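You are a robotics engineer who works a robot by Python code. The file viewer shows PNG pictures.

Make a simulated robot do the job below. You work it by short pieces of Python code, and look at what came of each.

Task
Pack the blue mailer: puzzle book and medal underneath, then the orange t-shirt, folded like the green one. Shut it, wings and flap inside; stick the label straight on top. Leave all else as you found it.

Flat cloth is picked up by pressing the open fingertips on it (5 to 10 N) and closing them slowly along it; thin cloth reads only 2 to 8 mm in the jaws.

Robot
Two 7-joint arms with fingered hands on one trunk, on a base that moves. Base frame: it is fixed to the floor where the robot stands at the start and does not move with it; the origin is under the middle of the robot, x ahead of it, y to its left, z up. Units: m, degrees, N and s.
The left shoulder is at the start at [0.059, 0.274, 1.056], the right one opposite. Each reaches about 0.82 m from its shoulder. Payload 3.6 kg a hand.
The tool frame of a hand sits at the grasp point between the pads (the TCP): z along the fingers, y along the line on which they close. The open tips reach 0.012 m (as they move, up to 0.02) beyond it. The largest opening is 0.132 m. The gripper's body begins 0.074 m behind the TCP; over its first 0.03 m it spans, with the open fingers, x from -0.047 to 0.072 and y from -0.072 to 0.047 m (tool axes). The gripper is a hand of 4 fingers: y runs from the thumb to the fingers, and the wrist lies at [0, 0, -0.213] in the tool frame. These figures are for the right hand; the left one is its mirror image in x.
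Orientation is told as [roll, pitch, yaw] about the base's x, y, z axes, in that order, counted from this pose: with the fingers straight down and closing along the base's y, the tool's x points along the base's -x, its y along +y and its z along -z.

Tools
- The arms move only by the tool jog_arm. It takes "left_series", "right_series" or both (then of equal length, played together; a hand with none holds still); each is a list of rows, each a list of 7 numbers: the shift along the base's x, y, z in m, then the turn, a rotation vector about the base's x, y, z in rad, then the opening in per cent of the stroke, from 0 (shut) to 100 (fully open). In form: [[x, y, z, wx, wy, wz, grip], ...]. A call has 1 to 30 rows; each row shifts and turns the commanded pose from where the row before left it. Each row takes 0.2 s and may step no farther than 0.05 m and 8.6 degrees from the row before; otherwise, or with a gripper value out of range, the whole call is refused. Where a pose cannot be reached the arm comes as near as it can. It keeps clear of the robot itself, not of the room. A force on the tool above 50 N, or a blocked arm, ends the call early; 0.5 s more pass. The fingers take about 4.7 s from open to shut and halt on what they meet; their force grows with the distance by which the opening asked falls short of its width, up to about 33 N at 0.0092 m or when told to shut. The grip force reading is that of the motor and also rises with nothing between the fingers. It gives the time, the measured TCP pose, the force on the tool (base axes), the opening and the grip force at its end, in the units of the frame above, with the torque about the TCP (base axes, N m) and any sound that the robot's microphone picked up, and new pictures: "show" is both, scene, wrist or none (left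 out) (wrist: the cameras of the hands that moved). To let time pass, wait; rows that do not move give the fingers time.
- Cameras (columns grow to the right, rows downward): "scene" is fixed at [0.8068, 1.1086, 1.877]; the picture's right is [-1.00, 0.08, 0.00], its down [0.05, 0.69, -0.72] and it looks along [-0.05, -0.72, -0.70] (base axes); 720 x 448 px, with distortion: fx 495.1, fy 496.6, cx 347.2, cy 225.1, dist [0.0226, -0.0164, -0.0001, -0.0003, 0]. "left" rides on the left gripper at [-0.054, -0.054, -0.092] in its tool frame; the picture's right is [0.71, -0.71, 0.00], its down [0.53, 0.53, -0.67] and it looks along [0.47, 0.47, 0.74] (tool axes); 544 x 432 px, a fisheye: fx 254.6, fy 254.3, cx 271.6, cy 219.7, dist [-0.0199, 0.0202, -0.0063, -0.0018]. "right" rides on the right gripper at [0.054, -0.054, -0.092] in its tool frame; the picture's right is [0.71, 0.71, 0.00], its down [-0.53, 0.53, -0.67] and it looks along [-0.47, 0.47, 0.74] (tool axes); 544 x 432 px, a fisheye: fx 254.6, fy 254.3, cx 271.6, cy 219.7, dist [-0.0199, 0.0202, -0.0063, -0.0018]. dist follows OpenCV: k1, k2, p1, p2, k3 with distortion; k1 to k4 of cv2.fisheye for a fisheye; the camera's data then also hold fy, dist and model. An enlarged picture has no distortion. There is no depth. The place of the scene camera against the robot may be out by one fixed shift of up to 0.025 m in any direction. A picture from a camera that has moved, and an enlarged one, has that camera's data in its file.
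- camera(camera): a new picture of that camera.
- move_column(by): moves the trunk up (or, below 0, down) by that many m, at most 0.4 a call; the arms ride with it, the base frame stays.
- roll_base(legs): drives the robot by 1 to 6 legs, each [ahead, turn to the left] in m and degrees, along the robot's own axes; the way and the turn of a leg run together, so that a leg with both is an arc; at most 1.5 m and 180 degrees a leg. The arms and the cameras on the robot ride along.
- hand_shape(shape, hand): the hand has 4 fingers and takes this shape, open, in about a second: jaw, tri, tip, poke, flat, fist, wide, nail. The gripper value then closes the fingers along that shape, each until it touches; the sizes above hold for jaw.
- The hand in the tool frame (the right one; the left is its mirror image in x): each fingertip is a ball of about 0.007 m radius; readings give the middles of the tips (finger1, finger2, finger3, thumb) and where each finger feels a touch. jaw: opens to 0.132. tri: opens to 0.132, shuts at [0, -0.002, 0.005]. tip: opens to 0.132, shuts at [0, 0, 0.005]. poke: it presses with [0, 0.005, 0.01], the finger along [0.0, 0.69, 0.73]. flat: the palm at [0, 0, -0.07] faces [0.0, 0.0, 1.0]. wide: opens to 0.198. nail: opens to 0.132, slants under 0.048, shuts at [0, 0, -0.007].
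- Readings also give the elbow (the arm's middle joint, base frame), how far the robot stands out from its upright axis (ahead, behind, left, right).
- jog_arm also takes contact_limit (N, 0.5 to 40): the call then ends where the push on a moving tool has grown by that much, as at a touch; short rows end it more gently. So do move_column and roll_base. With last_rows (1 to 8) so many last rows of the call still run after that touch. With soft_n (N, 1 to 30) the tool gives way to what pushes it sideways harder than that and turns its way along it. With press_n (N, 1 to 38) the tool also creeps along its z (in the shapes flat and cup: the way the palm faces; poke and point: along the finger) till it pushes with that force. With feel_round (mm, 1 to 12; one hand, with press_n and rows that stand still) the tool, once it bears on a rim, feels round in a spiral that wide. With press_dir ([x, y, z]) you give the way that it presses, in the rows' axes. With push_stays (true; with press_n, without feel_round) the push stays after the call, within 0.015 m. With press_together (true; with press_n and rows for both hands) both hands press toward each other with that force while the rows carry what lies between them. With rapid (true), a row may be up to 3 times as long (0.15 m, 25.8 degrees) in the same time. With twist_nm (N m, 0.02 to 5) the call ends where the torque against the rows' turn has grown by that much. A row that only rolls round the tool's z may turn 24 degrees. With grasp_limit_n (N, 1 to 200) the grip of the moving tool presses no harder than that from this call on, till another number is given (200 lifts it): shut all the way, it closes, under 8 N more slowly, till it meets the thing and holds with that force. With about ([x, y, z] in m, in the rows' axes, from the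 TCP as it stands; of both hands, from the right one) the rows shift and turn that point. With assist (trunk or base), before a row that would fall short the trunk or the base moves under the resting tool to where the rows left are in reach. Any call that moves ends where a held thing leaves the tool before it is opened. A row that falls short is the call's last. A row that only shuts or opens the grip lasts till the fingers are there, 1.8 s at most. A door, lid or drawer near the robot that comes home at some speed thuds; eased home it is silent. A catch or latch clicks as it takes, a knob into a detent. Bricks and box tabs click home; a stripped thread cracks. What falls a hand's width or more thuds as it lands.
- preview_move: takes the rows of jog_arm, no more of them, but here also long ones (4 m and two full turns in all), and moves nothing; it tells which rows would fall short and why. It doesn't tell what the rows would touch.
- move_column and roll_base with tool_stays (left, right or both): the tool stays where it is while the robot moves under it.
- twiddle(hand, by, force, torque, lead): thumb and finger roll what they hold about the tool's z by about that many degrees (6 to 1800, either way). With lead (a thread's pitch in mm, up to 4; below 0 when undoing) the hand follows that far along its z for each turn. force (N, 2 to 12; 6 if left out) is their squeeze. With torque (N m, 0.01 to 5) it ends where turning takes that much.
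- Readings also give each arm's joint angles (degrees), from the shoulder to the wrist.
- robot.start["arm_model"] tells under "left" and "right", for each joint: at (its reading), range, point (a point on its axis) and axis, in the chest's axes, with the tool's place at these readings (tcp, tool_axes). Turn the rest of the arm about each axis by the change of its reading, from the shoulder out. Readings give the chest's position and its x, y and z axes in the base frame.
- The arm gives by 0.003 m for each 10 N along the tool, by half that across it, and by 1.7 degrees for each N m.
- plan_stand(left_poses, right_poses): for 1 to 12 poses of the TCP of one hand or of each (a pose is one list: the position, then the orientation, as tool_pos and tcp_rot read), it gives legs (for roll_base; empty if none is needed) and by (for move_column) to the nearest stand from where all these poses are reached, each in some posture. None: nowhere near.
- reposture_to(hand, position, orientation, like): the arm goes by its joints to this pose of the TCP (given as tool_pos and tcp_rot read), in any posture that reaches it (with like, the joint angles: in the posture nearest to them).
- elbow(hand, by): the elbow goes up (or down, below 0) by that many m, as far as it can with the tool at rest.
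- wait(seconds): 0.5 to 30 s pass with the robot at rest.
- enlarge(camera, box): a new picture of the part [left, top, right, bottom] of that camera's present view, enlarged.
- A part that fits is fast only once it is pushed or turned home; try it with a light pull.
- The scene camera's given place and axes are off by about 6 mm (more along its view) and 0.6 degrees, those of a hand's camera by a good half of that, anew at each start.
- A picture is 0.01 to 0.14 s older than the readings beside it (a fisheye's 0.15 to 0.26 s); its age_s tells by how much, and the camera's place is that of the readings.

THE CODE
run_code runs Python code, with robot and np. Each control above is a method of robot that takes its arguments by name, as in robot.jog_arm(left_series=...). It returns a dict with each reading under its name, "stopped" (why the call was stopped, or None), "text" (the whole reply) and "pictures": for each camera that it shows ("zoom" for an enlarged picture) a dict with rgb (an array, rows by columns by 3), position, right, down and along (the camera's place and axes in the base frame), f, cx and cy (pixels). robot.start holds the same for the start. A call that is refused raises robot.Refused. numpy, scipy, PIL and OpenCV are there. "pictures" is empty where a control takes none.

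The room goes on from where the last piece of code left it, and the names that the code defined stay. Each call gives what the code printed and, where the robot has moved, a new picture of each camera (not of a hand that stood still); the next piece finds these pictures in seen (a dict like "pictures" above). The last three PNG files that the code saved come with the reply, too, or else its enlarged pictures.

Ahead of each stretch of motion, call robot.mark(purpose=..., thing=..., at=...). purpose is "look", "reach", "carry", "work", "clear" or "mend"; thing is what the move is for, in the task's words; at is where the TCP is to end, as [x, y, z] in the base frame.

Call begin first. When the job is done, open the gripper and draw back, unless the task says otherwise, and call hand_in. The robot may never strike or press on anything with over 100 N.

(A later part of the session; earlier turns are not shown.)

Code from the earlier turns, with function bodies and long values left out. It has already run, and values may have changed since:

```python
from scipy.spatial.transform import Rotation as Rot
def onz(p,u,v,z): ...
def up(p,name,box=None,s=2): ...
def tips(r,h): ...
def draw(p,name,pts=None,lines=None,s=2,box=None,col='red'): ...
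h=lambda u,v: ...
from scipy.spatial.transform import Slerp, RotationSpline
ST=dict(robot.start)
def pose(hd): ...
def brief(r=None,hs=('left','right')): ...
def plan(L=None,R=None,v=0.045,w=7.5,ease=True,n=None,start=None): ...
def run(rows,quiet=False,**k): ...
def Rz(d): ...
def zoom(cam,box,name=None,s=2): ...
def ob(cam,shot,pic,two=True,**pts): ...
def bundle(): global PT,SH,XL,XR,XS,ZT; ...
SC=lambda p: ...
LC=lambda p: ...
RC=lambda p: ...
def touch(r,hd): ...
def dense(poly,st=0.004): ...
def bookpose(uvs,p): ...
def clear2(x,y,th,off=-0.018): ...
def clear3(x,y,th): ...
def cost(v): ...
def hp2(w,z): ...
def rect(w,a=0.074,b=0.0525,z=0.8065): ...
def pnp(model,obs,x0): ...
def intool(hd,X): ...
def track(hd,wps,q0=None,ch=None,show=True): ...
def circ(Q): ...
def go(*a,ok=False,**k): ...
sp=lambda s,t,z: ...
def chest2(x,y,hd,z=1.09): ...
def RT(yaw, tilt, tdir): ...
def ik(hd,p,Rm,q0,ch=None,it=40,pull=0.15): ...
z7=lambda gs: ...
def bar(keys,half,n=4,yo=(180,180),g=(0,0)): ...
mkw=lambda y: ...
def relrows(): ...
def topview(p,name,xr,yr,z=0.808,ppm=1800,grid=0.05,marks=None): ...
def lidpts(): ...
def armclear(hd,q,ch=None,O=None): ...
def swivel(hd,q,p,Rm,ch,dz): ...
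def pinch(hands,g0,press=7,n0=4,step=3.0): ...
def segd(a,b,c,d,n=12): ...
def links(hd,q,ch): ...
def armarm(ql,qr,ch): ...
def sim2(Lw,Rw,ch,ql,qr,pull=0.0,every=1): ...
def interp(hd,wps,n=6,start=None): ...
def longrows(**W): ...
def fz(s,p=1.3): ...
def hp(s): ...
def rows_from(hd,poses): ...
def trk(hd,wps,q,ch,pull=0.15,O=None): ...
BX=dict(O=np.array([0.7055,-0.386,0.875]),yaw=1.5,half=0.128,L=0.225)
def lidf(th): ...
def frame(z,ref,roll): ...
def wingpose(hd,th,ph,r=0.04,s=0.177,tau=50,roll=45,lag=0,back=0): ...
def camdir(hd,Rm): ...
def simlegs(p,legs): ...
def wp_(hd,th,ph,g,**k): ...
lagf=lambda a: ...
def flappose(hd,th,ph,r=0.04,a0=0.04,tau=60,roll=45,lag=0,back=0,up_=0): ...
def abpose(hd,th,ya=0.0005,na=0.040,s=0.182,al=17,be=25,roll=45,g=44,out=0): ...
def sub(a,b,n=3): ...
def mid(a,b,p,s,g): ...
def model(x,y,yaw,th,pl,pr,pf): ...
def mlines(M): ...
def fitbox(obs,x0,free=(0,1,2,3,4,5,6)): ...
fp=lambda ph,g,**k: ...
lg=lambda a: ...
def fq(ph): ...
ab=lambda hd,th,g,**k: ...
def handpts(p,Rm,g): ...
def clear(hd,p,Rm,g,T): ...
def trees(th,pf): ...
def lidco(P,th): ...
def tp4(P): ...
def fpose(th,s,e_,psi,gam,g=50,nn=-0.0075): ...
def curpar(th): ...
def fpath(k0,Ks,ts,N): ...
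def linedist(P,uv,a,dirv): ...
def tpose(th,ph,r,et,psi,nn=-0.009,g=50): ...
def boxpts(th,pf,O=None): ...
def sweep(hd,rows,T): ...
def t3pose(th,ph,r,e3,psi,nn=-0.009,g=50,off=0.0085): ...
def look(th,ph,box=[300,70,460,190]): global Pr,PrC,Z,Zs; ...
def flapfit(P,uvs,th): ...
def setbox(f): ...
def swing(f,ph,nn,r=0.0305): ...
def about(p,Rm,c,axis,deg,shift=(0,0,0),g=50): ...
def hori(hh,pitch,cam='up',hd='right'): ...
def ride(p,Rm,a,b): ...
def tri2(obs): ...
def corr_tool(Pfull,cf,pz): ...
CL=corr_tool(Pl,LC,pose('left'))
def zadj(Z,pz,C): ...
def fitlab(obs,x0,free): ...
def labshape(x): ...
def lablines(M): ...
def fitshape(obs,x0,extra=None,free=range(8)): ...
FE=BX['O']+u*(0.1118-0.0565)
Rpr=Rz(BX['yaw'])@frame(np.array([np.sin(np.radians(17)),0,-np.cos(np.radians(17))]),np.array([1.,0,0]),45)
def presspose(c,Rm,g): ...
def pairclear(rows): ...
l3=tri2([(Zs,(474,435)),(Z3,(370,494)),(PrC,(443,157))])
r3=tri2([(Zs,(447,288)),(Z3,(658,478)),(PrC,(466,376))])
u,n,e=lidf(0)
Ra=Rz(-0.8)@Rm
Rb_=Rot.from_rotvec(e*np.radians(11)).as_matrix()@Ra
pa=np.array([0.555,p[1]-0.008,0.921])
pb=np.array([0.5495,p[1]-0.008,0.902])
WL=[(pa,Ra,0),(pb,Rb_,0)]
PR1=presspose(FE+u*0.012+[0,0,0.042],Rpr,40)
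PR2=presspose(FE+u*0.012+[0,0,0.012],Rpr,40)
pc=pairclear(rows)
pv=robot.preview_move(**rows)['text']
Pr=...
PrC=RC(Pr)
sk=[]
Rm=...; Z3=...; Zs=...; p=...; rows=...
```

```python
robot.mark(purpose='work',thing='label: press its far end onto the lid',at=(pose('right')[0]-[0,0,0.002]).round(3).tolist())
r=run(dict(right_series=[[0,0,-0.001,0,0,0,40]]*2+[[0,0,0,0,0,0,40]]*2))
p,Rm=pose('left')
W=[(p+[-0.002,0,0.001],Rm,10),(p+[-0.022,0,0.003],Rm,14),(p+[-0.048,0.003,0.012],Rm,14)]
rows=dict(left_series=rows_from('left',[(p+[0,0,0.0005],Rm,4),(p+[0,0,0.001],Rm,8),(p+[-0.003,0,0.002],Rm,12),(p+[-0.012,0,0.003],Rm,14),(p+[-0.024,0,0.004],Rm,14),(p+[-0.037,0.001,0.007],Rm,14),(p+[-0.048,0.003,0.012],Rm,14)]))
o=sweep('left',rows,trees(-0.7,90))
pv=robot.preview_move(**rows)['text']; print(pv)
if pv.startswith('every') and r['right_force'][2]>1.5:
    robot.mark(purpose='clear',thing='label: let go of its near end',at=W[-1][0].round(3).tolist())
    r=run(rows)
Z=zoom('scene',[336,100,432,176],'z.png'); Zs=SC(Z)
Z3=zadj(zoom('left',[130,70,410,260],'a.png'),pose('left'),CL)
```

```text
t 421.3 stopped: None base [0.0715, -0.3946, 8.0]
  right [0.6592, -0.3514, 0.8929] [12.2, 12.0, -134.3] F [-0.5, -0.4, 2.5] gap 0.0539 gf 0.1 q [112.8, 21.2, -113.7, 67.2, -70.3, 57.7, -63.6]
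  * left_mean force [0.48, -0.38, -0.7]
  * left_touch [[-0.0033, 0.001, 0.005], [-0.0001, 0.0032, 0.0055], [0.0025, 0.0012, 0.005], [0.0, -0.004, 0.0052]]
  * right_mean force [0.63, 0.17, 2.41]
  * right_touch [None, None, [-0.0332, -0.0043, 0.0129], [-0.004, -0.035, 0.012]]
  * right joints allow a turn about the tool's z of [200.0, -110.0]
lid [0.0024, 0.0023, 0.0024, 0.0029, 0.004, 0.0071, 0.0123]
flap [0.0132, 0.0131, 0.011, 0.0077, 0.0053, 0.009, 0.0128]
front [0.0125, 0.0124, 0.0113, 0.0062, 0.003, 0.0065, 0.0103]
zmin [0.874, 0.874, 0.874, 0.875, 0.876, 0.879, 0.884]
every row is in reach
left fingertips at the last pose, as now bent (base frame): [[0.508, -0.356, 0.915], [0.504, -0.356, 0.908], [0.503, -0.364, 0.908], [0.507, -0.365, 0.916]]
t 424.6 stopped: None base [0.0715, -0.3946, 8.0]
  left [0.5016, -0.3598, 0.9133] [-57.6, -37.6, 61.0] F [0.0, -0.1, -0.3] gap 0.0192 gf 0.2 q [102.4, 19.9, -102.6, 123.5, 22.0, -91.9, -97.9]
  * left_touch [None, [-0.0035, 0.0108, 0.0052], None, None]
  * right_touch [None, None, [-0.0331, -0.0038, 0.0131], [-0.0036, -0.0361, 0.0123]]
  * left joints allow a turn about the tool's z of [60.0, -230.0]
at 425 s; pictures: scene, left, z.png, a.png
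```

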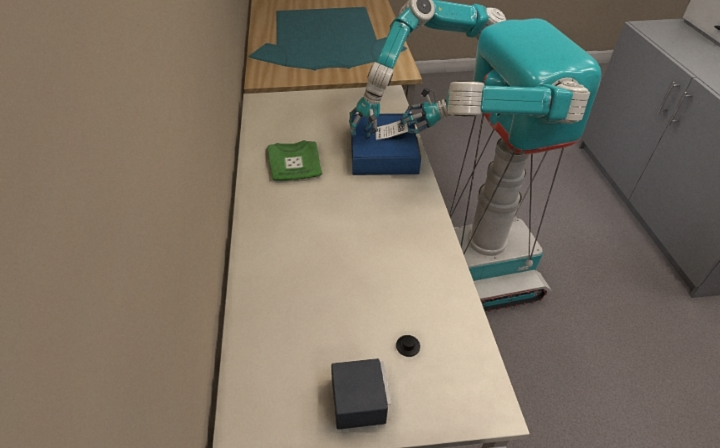

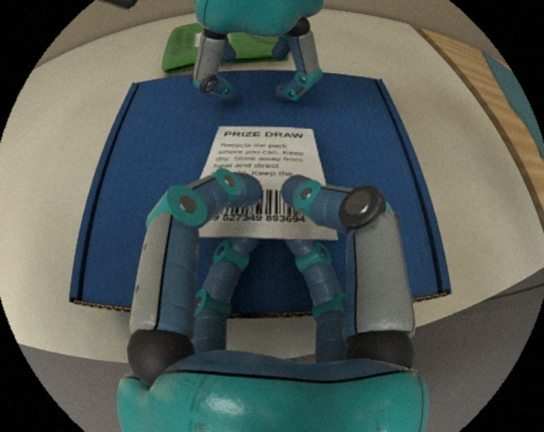

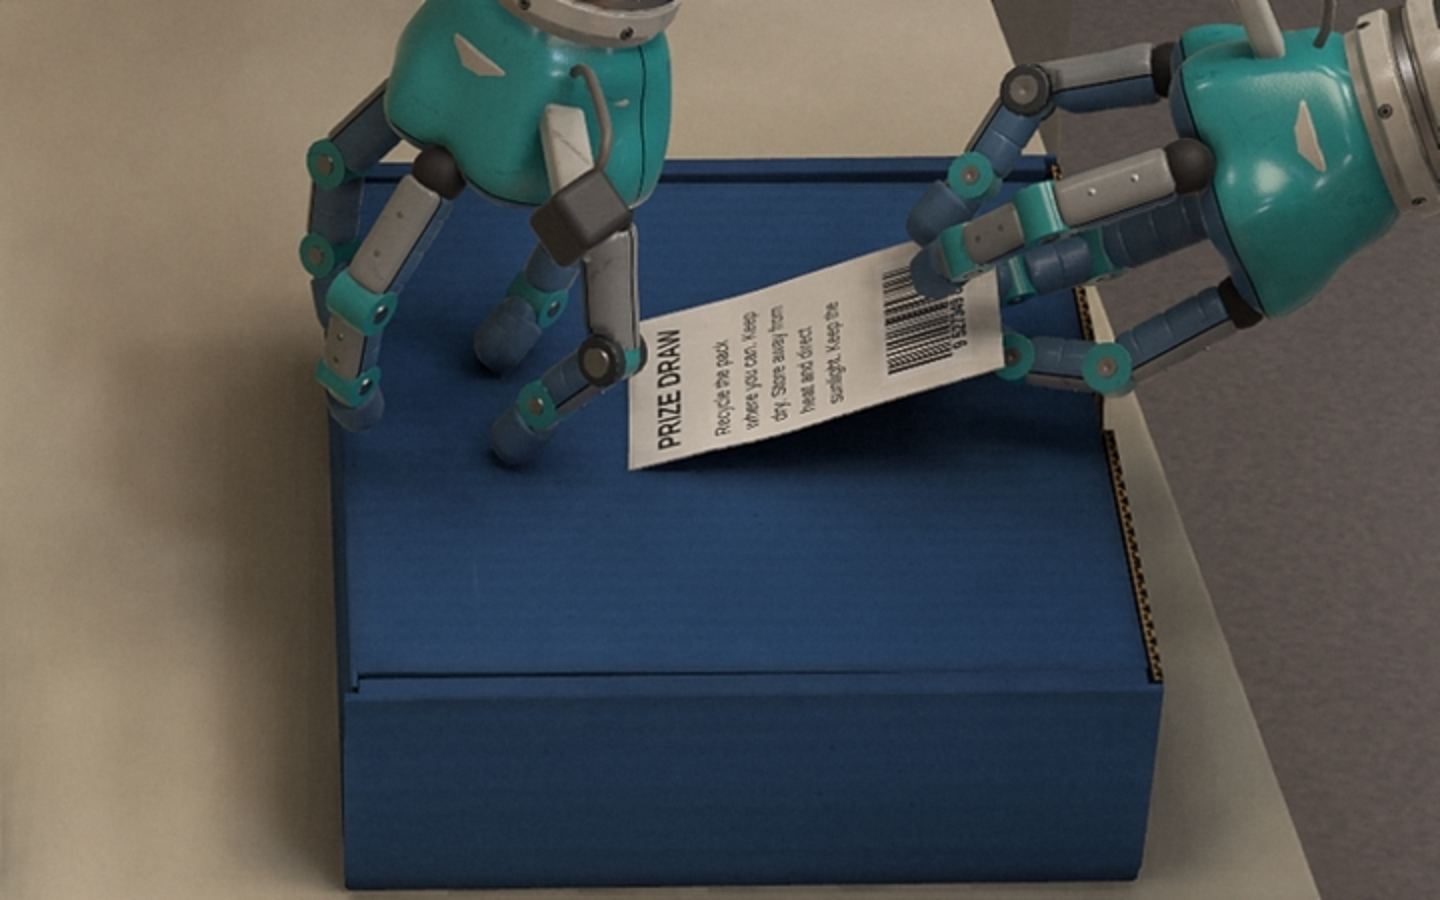

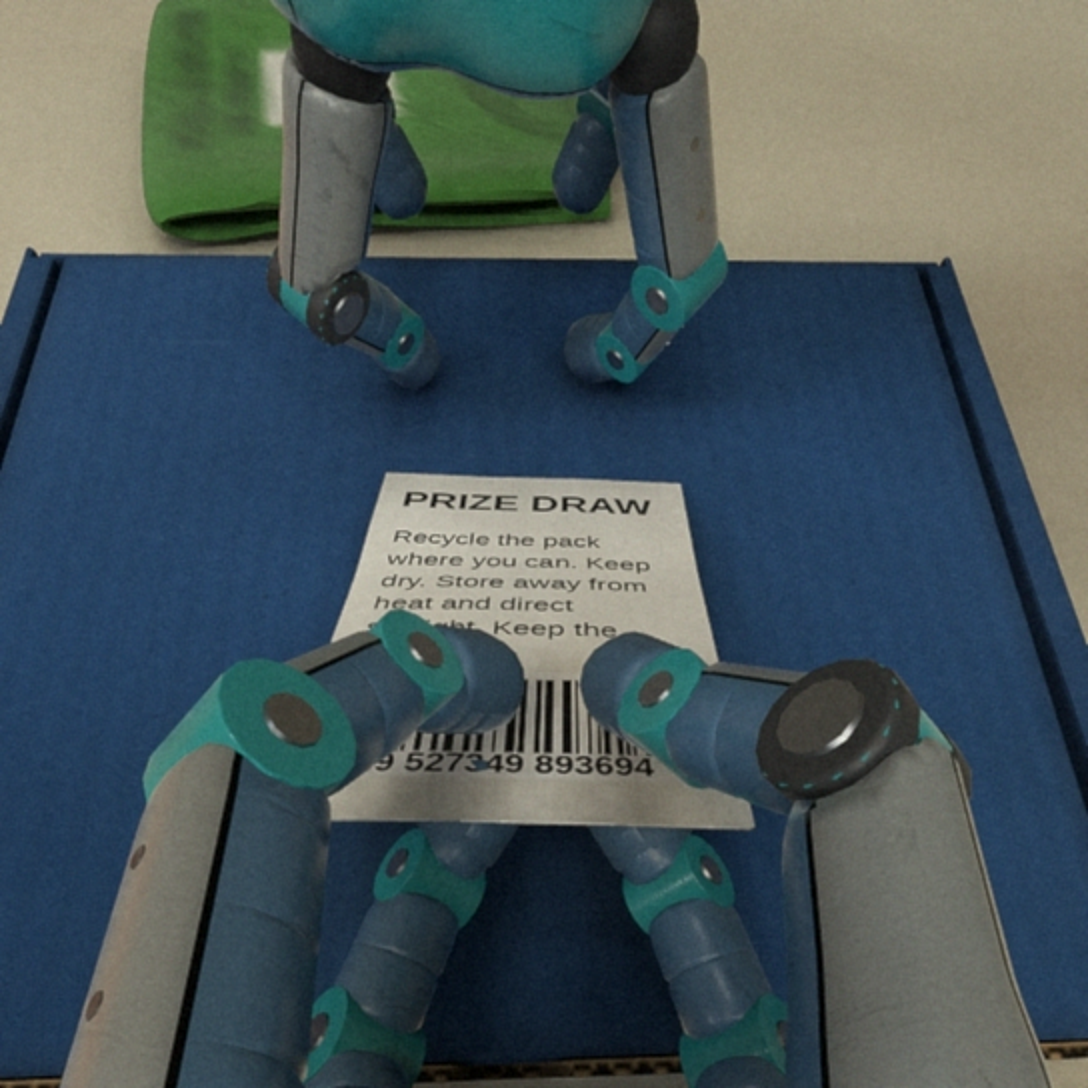

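```python
brief()
Z=zoom('scene',[336,100,432,176]); Zs=SC(Z)
Z3=zadj(zoom('left',[130,70,410,260]),pose('left'),CL)
Z4=zoom('left',[215,170,325,270],'a.png')
Pr=robot.camera(camera='right')['pictures']['right']; up(Pr,'r1.png'); PrC=RC(Pr)
xb=fitbox([(Zs,'FL',(1164,684)),(Zs,'FbL',(1138,879)),(Zs,'BL',(344,699)),(Zs,'BbL',(345,887)),(Zs,'FR',(1057,155))],[0.69,-0.354,-4,0,90,90,90],free=(0,1,2))
BX['O']=np.array([xb[0],xb[1],0.874]); BX['yaw']=float(xb[2])
A=onz(Z3,*h(386,472),0.874);B=onz(Z3,*h(681,483),0.874);C=onz(Z3,*h(27,248),0.874);D=onz(Z3,*h(950,258),0.874)
d=A-B;d2=C-D; print('skew',np.degrees(np.arctan2(-d[0],d[1])-np.arctan2(-d2[0],d2[1])),'far edge rel',((A+B)/2-(C+D)/2)@np.array(lidf(0)).T)
print('scene far-left corner',lidco(onz(Zs,*h(629,469),0.874),0))
print('left tips',lidco(tips(ST,'left'),0)); print('right tips',lidco(tips(ST,'right'),0))
Z5=zoom('scene',[376,112,420,144],'z.png')
```

```text
t 424.6 stopped: None base [0.0715, -0.3946, 8.0]
  left [0.5016, -0.3598, 0.9133] [-57.6, -37.6, 61.0] F [0.0, -0.1, -0.3] gap 0.0192 gf 0.2 q [102.4, 19.9, -102.6, 123.5, 22.0, -91.9, -97.9]
  right [0.6584, -0.3506, 0.8927] [11.9, 12.1, -134.3] F [-0.8, 1.1, 3.7] gap 0.0536 gf 0.0 q [112.7, 21.3, -113.6, 67.3, -70.3, 57.6, -63.6]
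[ 0.6877 -0.3555 -3.6704  0.     90.     90.     90.    ] [('FL', np.float64(0.6)), ('FbL', np.float64(0.5)), ('BL', np.float64(1.9)), ('BbL', np.float64(0.8)), ('FR', np.float64(0.9))]
skew -3.3312181460703756 far edge rel [ 0.0852  0.     -0.0048]
scene far-left corner [[ 0.0839 -0.      0.0299]]
left tips [[ 0.1751 -0.0469 -0.0053]
 [ 0.1853 -0.0267 -0.0057]
 [ 0.1862 -0.0278 -0.0283]
 [ 0.1766 -0.0485 -0.0273]]
right tips [[ 0.0064 -0.0211  0.0278]
 [ 0.0038 -0.0204 -0.0197]
 [ 0.0489 -0.0071 -0.0214]
 [ 0.0521 -0.0073  0.0255]]
at 425 s; pictures: a.png, r1.png, z.png
```

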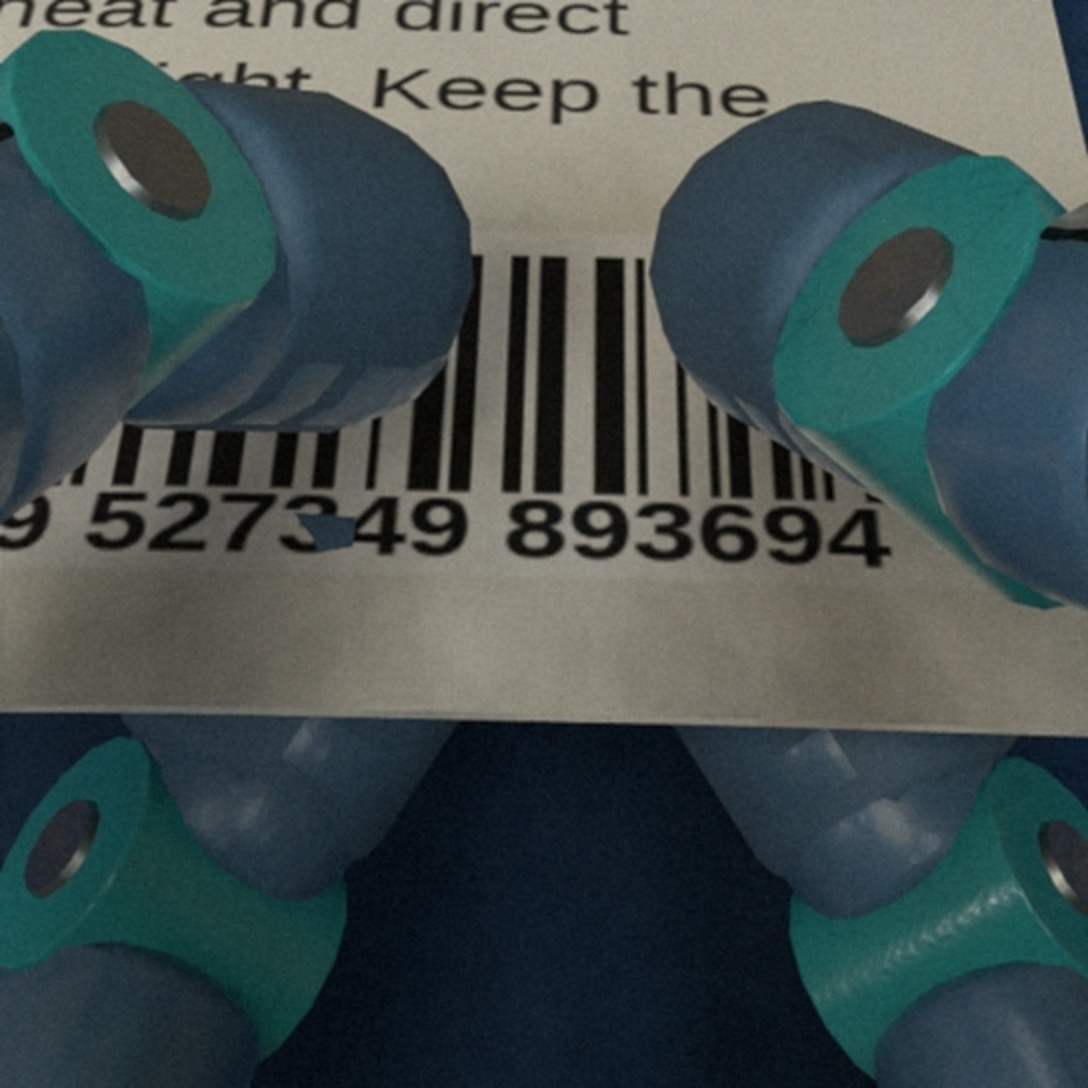

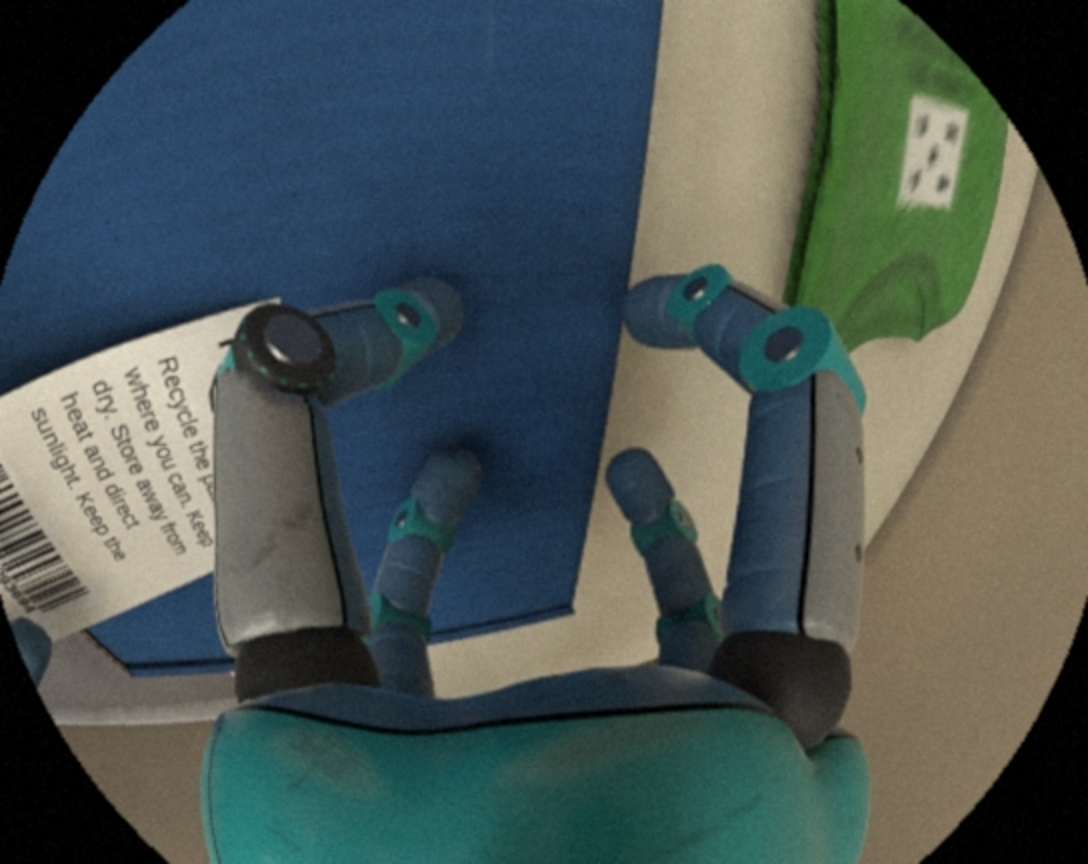

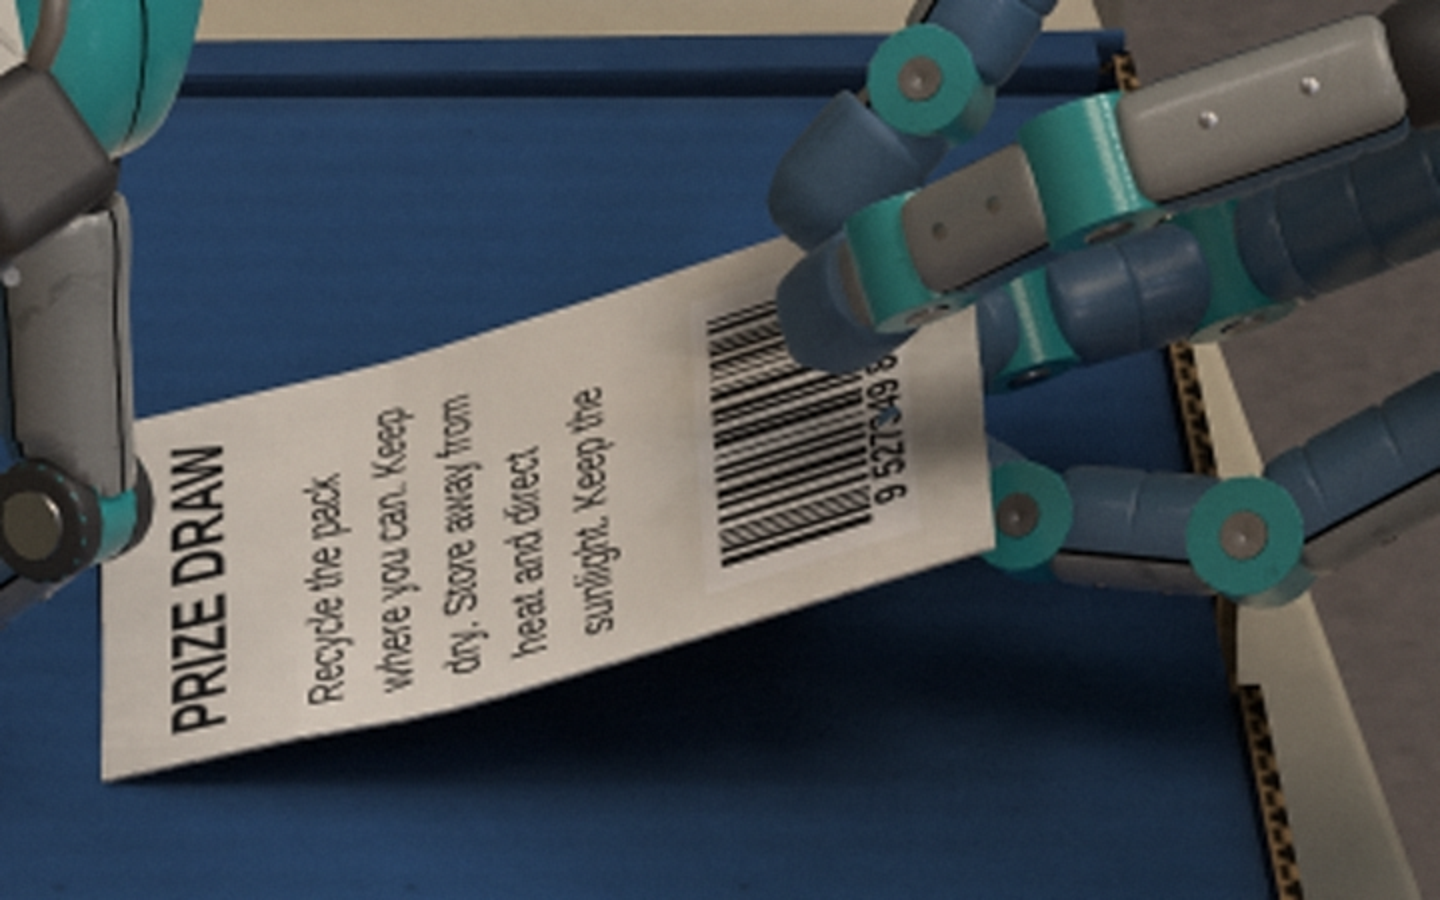

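```python
u,n,e=lidf(0); pl,Rl=pose('left'); pr,Rr=pose('right'); c=tips(ST,'left')[1]
sh=-u*0.025-e*0.0075+np.array([0,0,-0.008])
S=[0,0.05,0.2,0.42,0.66,0.87,1]
PWL=[about(pl,Rl,c,[0,0,1],3.3*s,sh*s,g=14) for s in S]
Rpr=Rz(BX['yaw'])@frame(np.array([np.sin(np.radians(17)),0,-np.cos(np.radians(17))]),np.array([1.,0,0]),45)
PR=presspose(BX['O']+u*0.076-e*0.006+[0,0,0.013],Rpr,40)
sl=Slerp([0,1],Rot.from_matrix([Rr,Rpr]))
PWR=[(np.r_[(pr+(PR[0]-pr)*s)[:2],pr[2]+(PR[0][2]-pr[2])*z_],sl(s).as_matrix(),40) for s,z_ in zip([0,0.08,0.25,0.48,0.7,0.9,1],[0.4,0.8,1,1,1,1,1])]
rows=dict(left_series=rows_from('left',PWL),right_series=rows_from('right',PWR))
pc=pairclear(rows); print(pc); o=sweep('left',rows,trees(-0.7,90))
pv=robot.preview_move(**rows)['text']; print(pv)
def lookl():
    global Z,Zs,Z3
    Z=zoom('scene',[342,100,438,176],'z.png'); Zs=SC(Z)
    Z3=zadj(zoom('left',[110,70,430,280],'a.png'),pose('left'),CL)
if pv.startswith('every') and min(pc)>0.015:
    robot.mark(purpose='mend',thing='label: ease it back to the middle of the lid, square',at=PWL[-1][0].round(3).tolist())
    r=run(rows); lookl()
```

```text
[0.079, 0.079, 0.072, 0.06, 0.048, 0.037, 0.031]
lid [0.0114, 0.011, 0.0098, 0.008, 0.0059, 0.0043, 0.0031]
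flap [0.0138, 0.0131, 0.0113, 0.0096, 0.0094, 0.0107, 0.0121]
front [0.0103, 0.0097, 0.0084, 0.0078, 0.009, 0.0109, 0.0115]
zmin [0.883, 0.883, 0.881, 0.88, 0.878, 0.876, 0.875]
every row is in reach
left fingertips at the last pose, as now bent (base frame): [[0.536, -0.357, 0.913], [0.528, -0.358, 0.892], [0.525, -0.38, 0.894], [0.535, -0.38, 0.914]]
right fingertips at the last pose, as now bent (base frame): [[0.659, -0.337, 0.907], [0.656, -0.385, 0.907], [0.611, -0.381, 0.893], [0.613, -0.334, 0.892]]
t 426.7 stopped: None base [0.0715, -0.3946, 8.0]
  left [0.5265, -0.3691, 0.9054] [-57.8, -37.6, 64.4] F [0.1, -0.3, -0.2] gap 0.0192 gf 0.1 q [101.5, 17.1, -102.1, 116.1, 23.5, -90.5, -98.7]
  right [0.6336, -0.3587, 0.9047] [12.5, 12.2, -137.5] F [0.4, 0.0, -0.6] gap 0.0536 gf 0.0 q [116.7, 23.9, -114.7, 76.2, -71.5, 57.1, -54.6]
  * left_touch [None, [-0.0047, 0.0115, 0.0052], None, None]
  * left joints allow a turn about the tool's z of [60.0, -220.0]
  * right joints allow a turn about the tool's z of [190.0, -120.0]
at 427 s; pictures: scene, right, left, z.png, a.png
```

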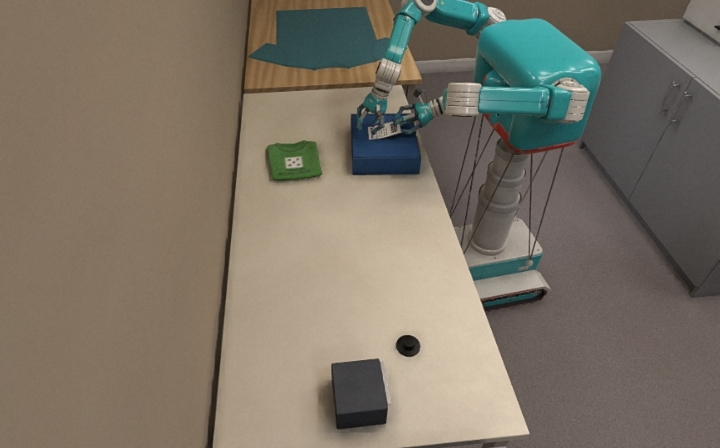

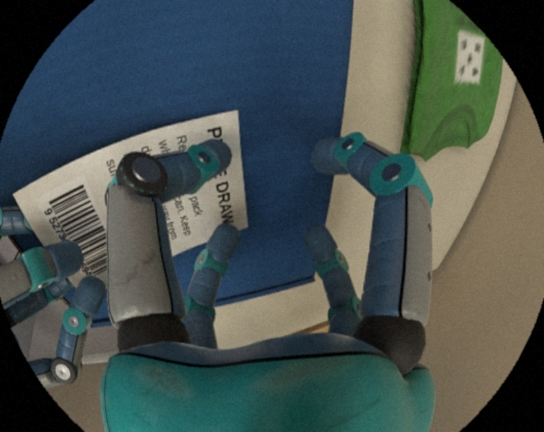

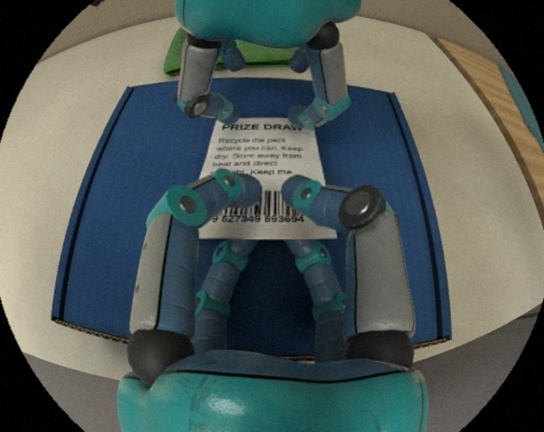

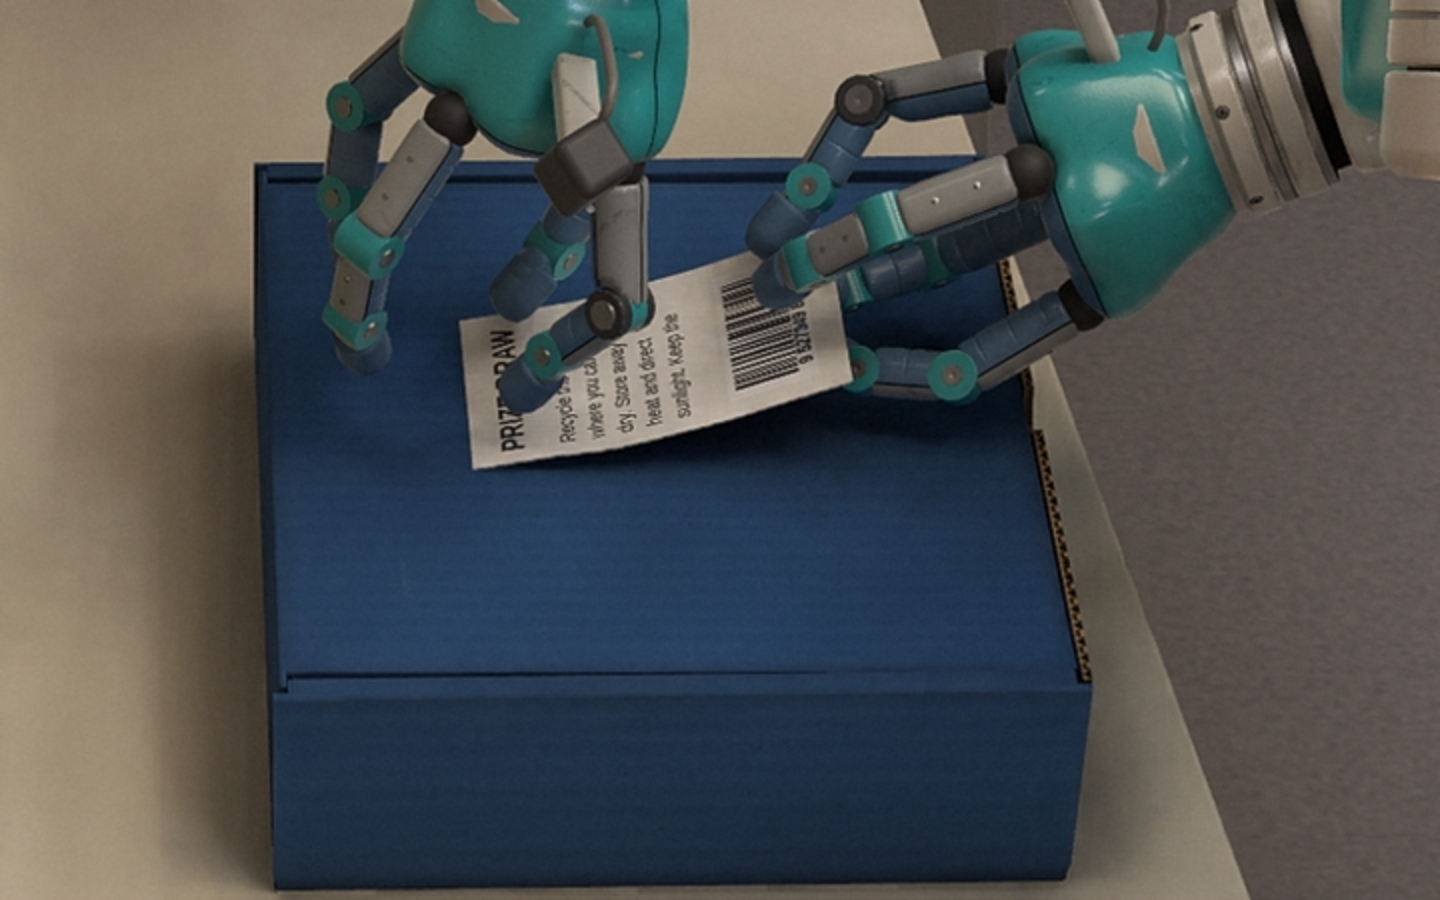

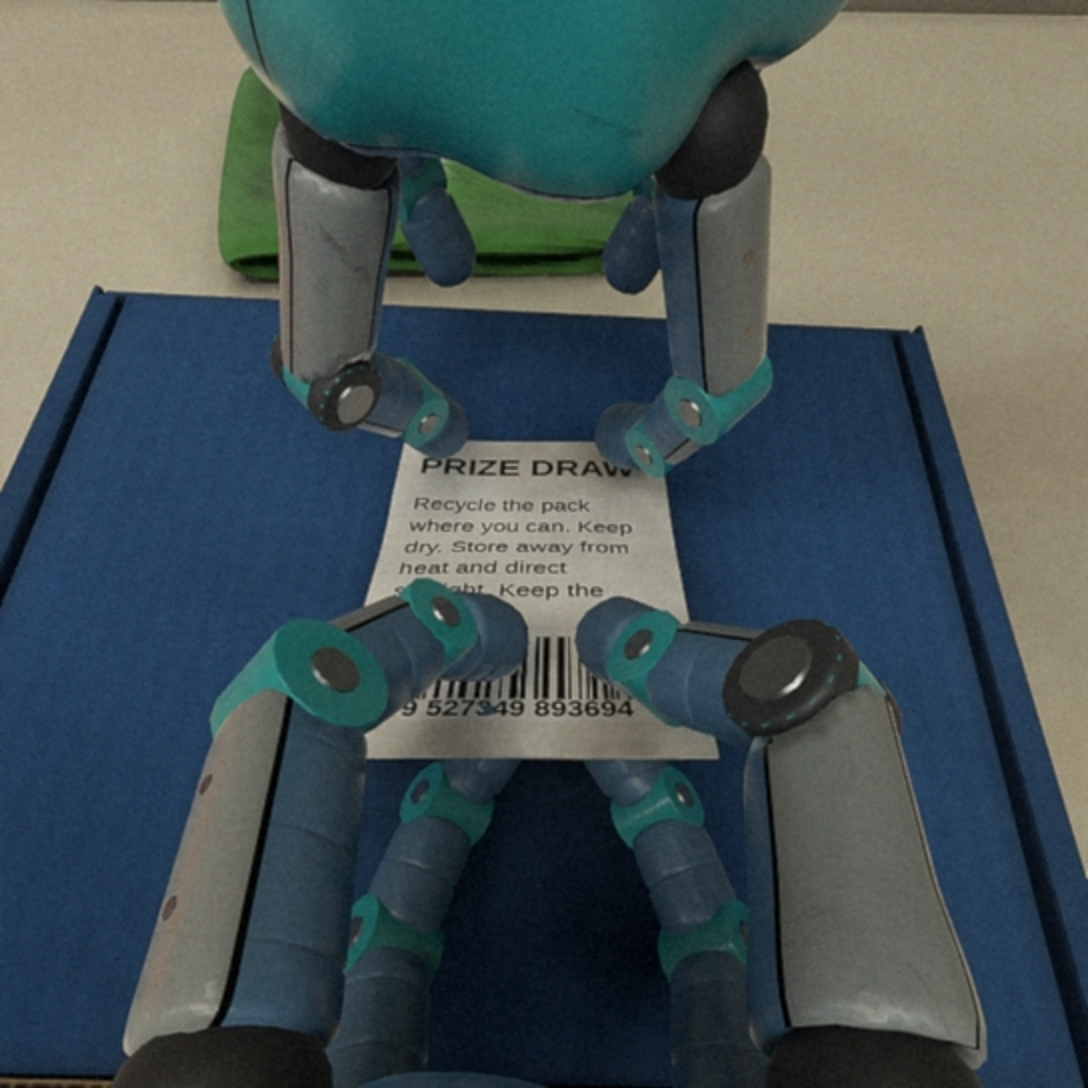

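```python
Pr=robot.camera(camera='right')['pictures']['right']; PrC=RC(Pr); up(Pr,'r1.png')
def skew(L_):
    sk=[]
    for nm,P_,a_,b_,c_,d_ in L_:
        A=onz(P_,*h(*a_),0.874);B=onz(P_,*h(*b_),0.874); d=A-B; C=onz(P_,*h(*c_),0.874);D=onz(P_,*h(*d_),0.874); d2=C-D
        s=np.degrees(np.arctan2(-d[0],d[1])-np.arctan2(-d2[0],d2[1])); sk.append(s); print(nm,'rel',(((A+B)/2-(C+D)/2)@np.array(lidf(0)).T).round(4),'w',np.linalg.norm(d).round(4),'skew',s.round(2))
    return np.mean(sk)
sk=skew([('scene',Zs,(472,469),(459,321),(272,699),(255,164)),('left',Z3,(402,441),(664,443),(95,287),(922,328))])
print(lidco(onz(PrC,*h(475,221),0.874),0),lidco(tips(ST,'right'),0))
```

```text
scene rel [ 0.0604  0.     -0.0106] w 0.0777 skew 0.4
left rel [ 0.0577  0.     -0.0059] w 0.077 skew 2.51
[[0.0598 0.     0.0337]] [[ 0.0293 -0.0331  0.0168]
 [ 0.0294 -0.0327 -0.0309]
 [ 0.0744 -0.019  -0.0299]
 [ 0.0749 -0.0189  0.0171]]
at 427 s; pictures: r1.png
```

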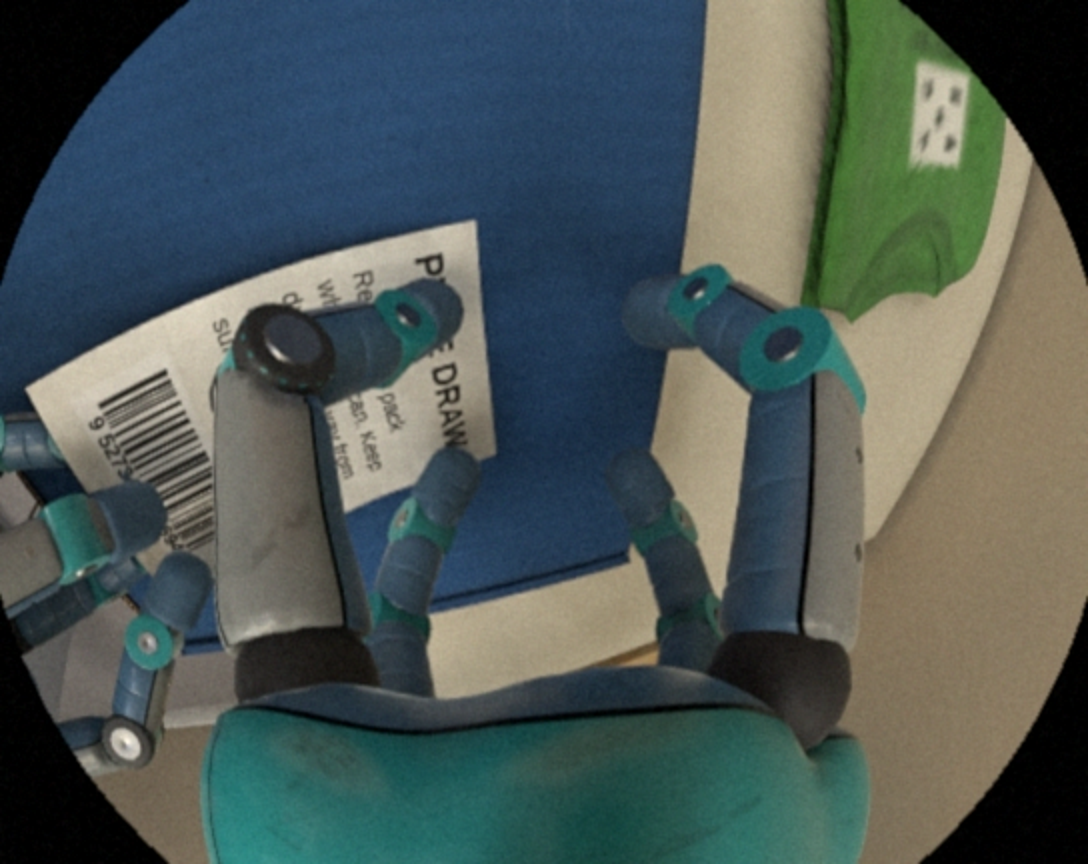

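```python
sk=skew([('right',PrC,(475,221),(496,456),(706,3),(629,562)),('scene',Zs,(472,469),(459,321),(272,699),(255,164))])
Z6=zoom('left',[190,95,350,175],'a.png')
if abs(sk)<1.2:
    p,Rm=pose('right')
    robot.mark(purpose='work',thing='label: press its far end onto the lid',at=(p+[0,0.001,-0.013]).round(3).tolist())
    rows=[[0,0.001,-0.005,0,0,0,40]]+[[0,0,-0.003,0,0,0,40]]+[[0,0,-0.001,0,0,0,40]]*10
    r=run(dict(right_series=rows),contact_limit=7)
    Z=zoom('scene',[342,100,438,176],'z.png'); Zs=SC(Z)
    Z3=zadj(zoom('left',[110,70,430,280],'b.png'),pose('left'),CL)
```

```text
right rel [0.059  0.     0.0145] w 0.0776 skew 0.48
scene rel [ 0.0604  0.     -0.0106] w 0.0777 skew 0.4
t 429.6 stopped: stopped in row 11 (right hand): the force on the tool changed by as much as was asked; the commanded pose now lies on the row's line, as far along as the tool got base [0.0715, -0.3946, 8.0]
  right [0.6337, -0.3578, 0.893] [12.1, 12.0, -137.6] F [-0.1, 0.3, 2.7] gap 0.0528 gf 0.1 q [115.4, 23.3, -114.8, 75.6, -72.0, 56.5, -54.4]
  * left_touch [None, [-0.0043, 0.0114, 0.0056], None, None]
  * right_touch [None, None, None, [-0.004, -0.0362, 0.0129]]
  * right joints allow a turn about the tool's z of [190.0, -120.0]
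  * stopped in row 11 (right hand) the force on the tool changed by as much as was asked; the commanded pose now lies on the row's line, as far along as the tool got
at 430 s; pictures: scene, right, a.png, z.png, b.png
```

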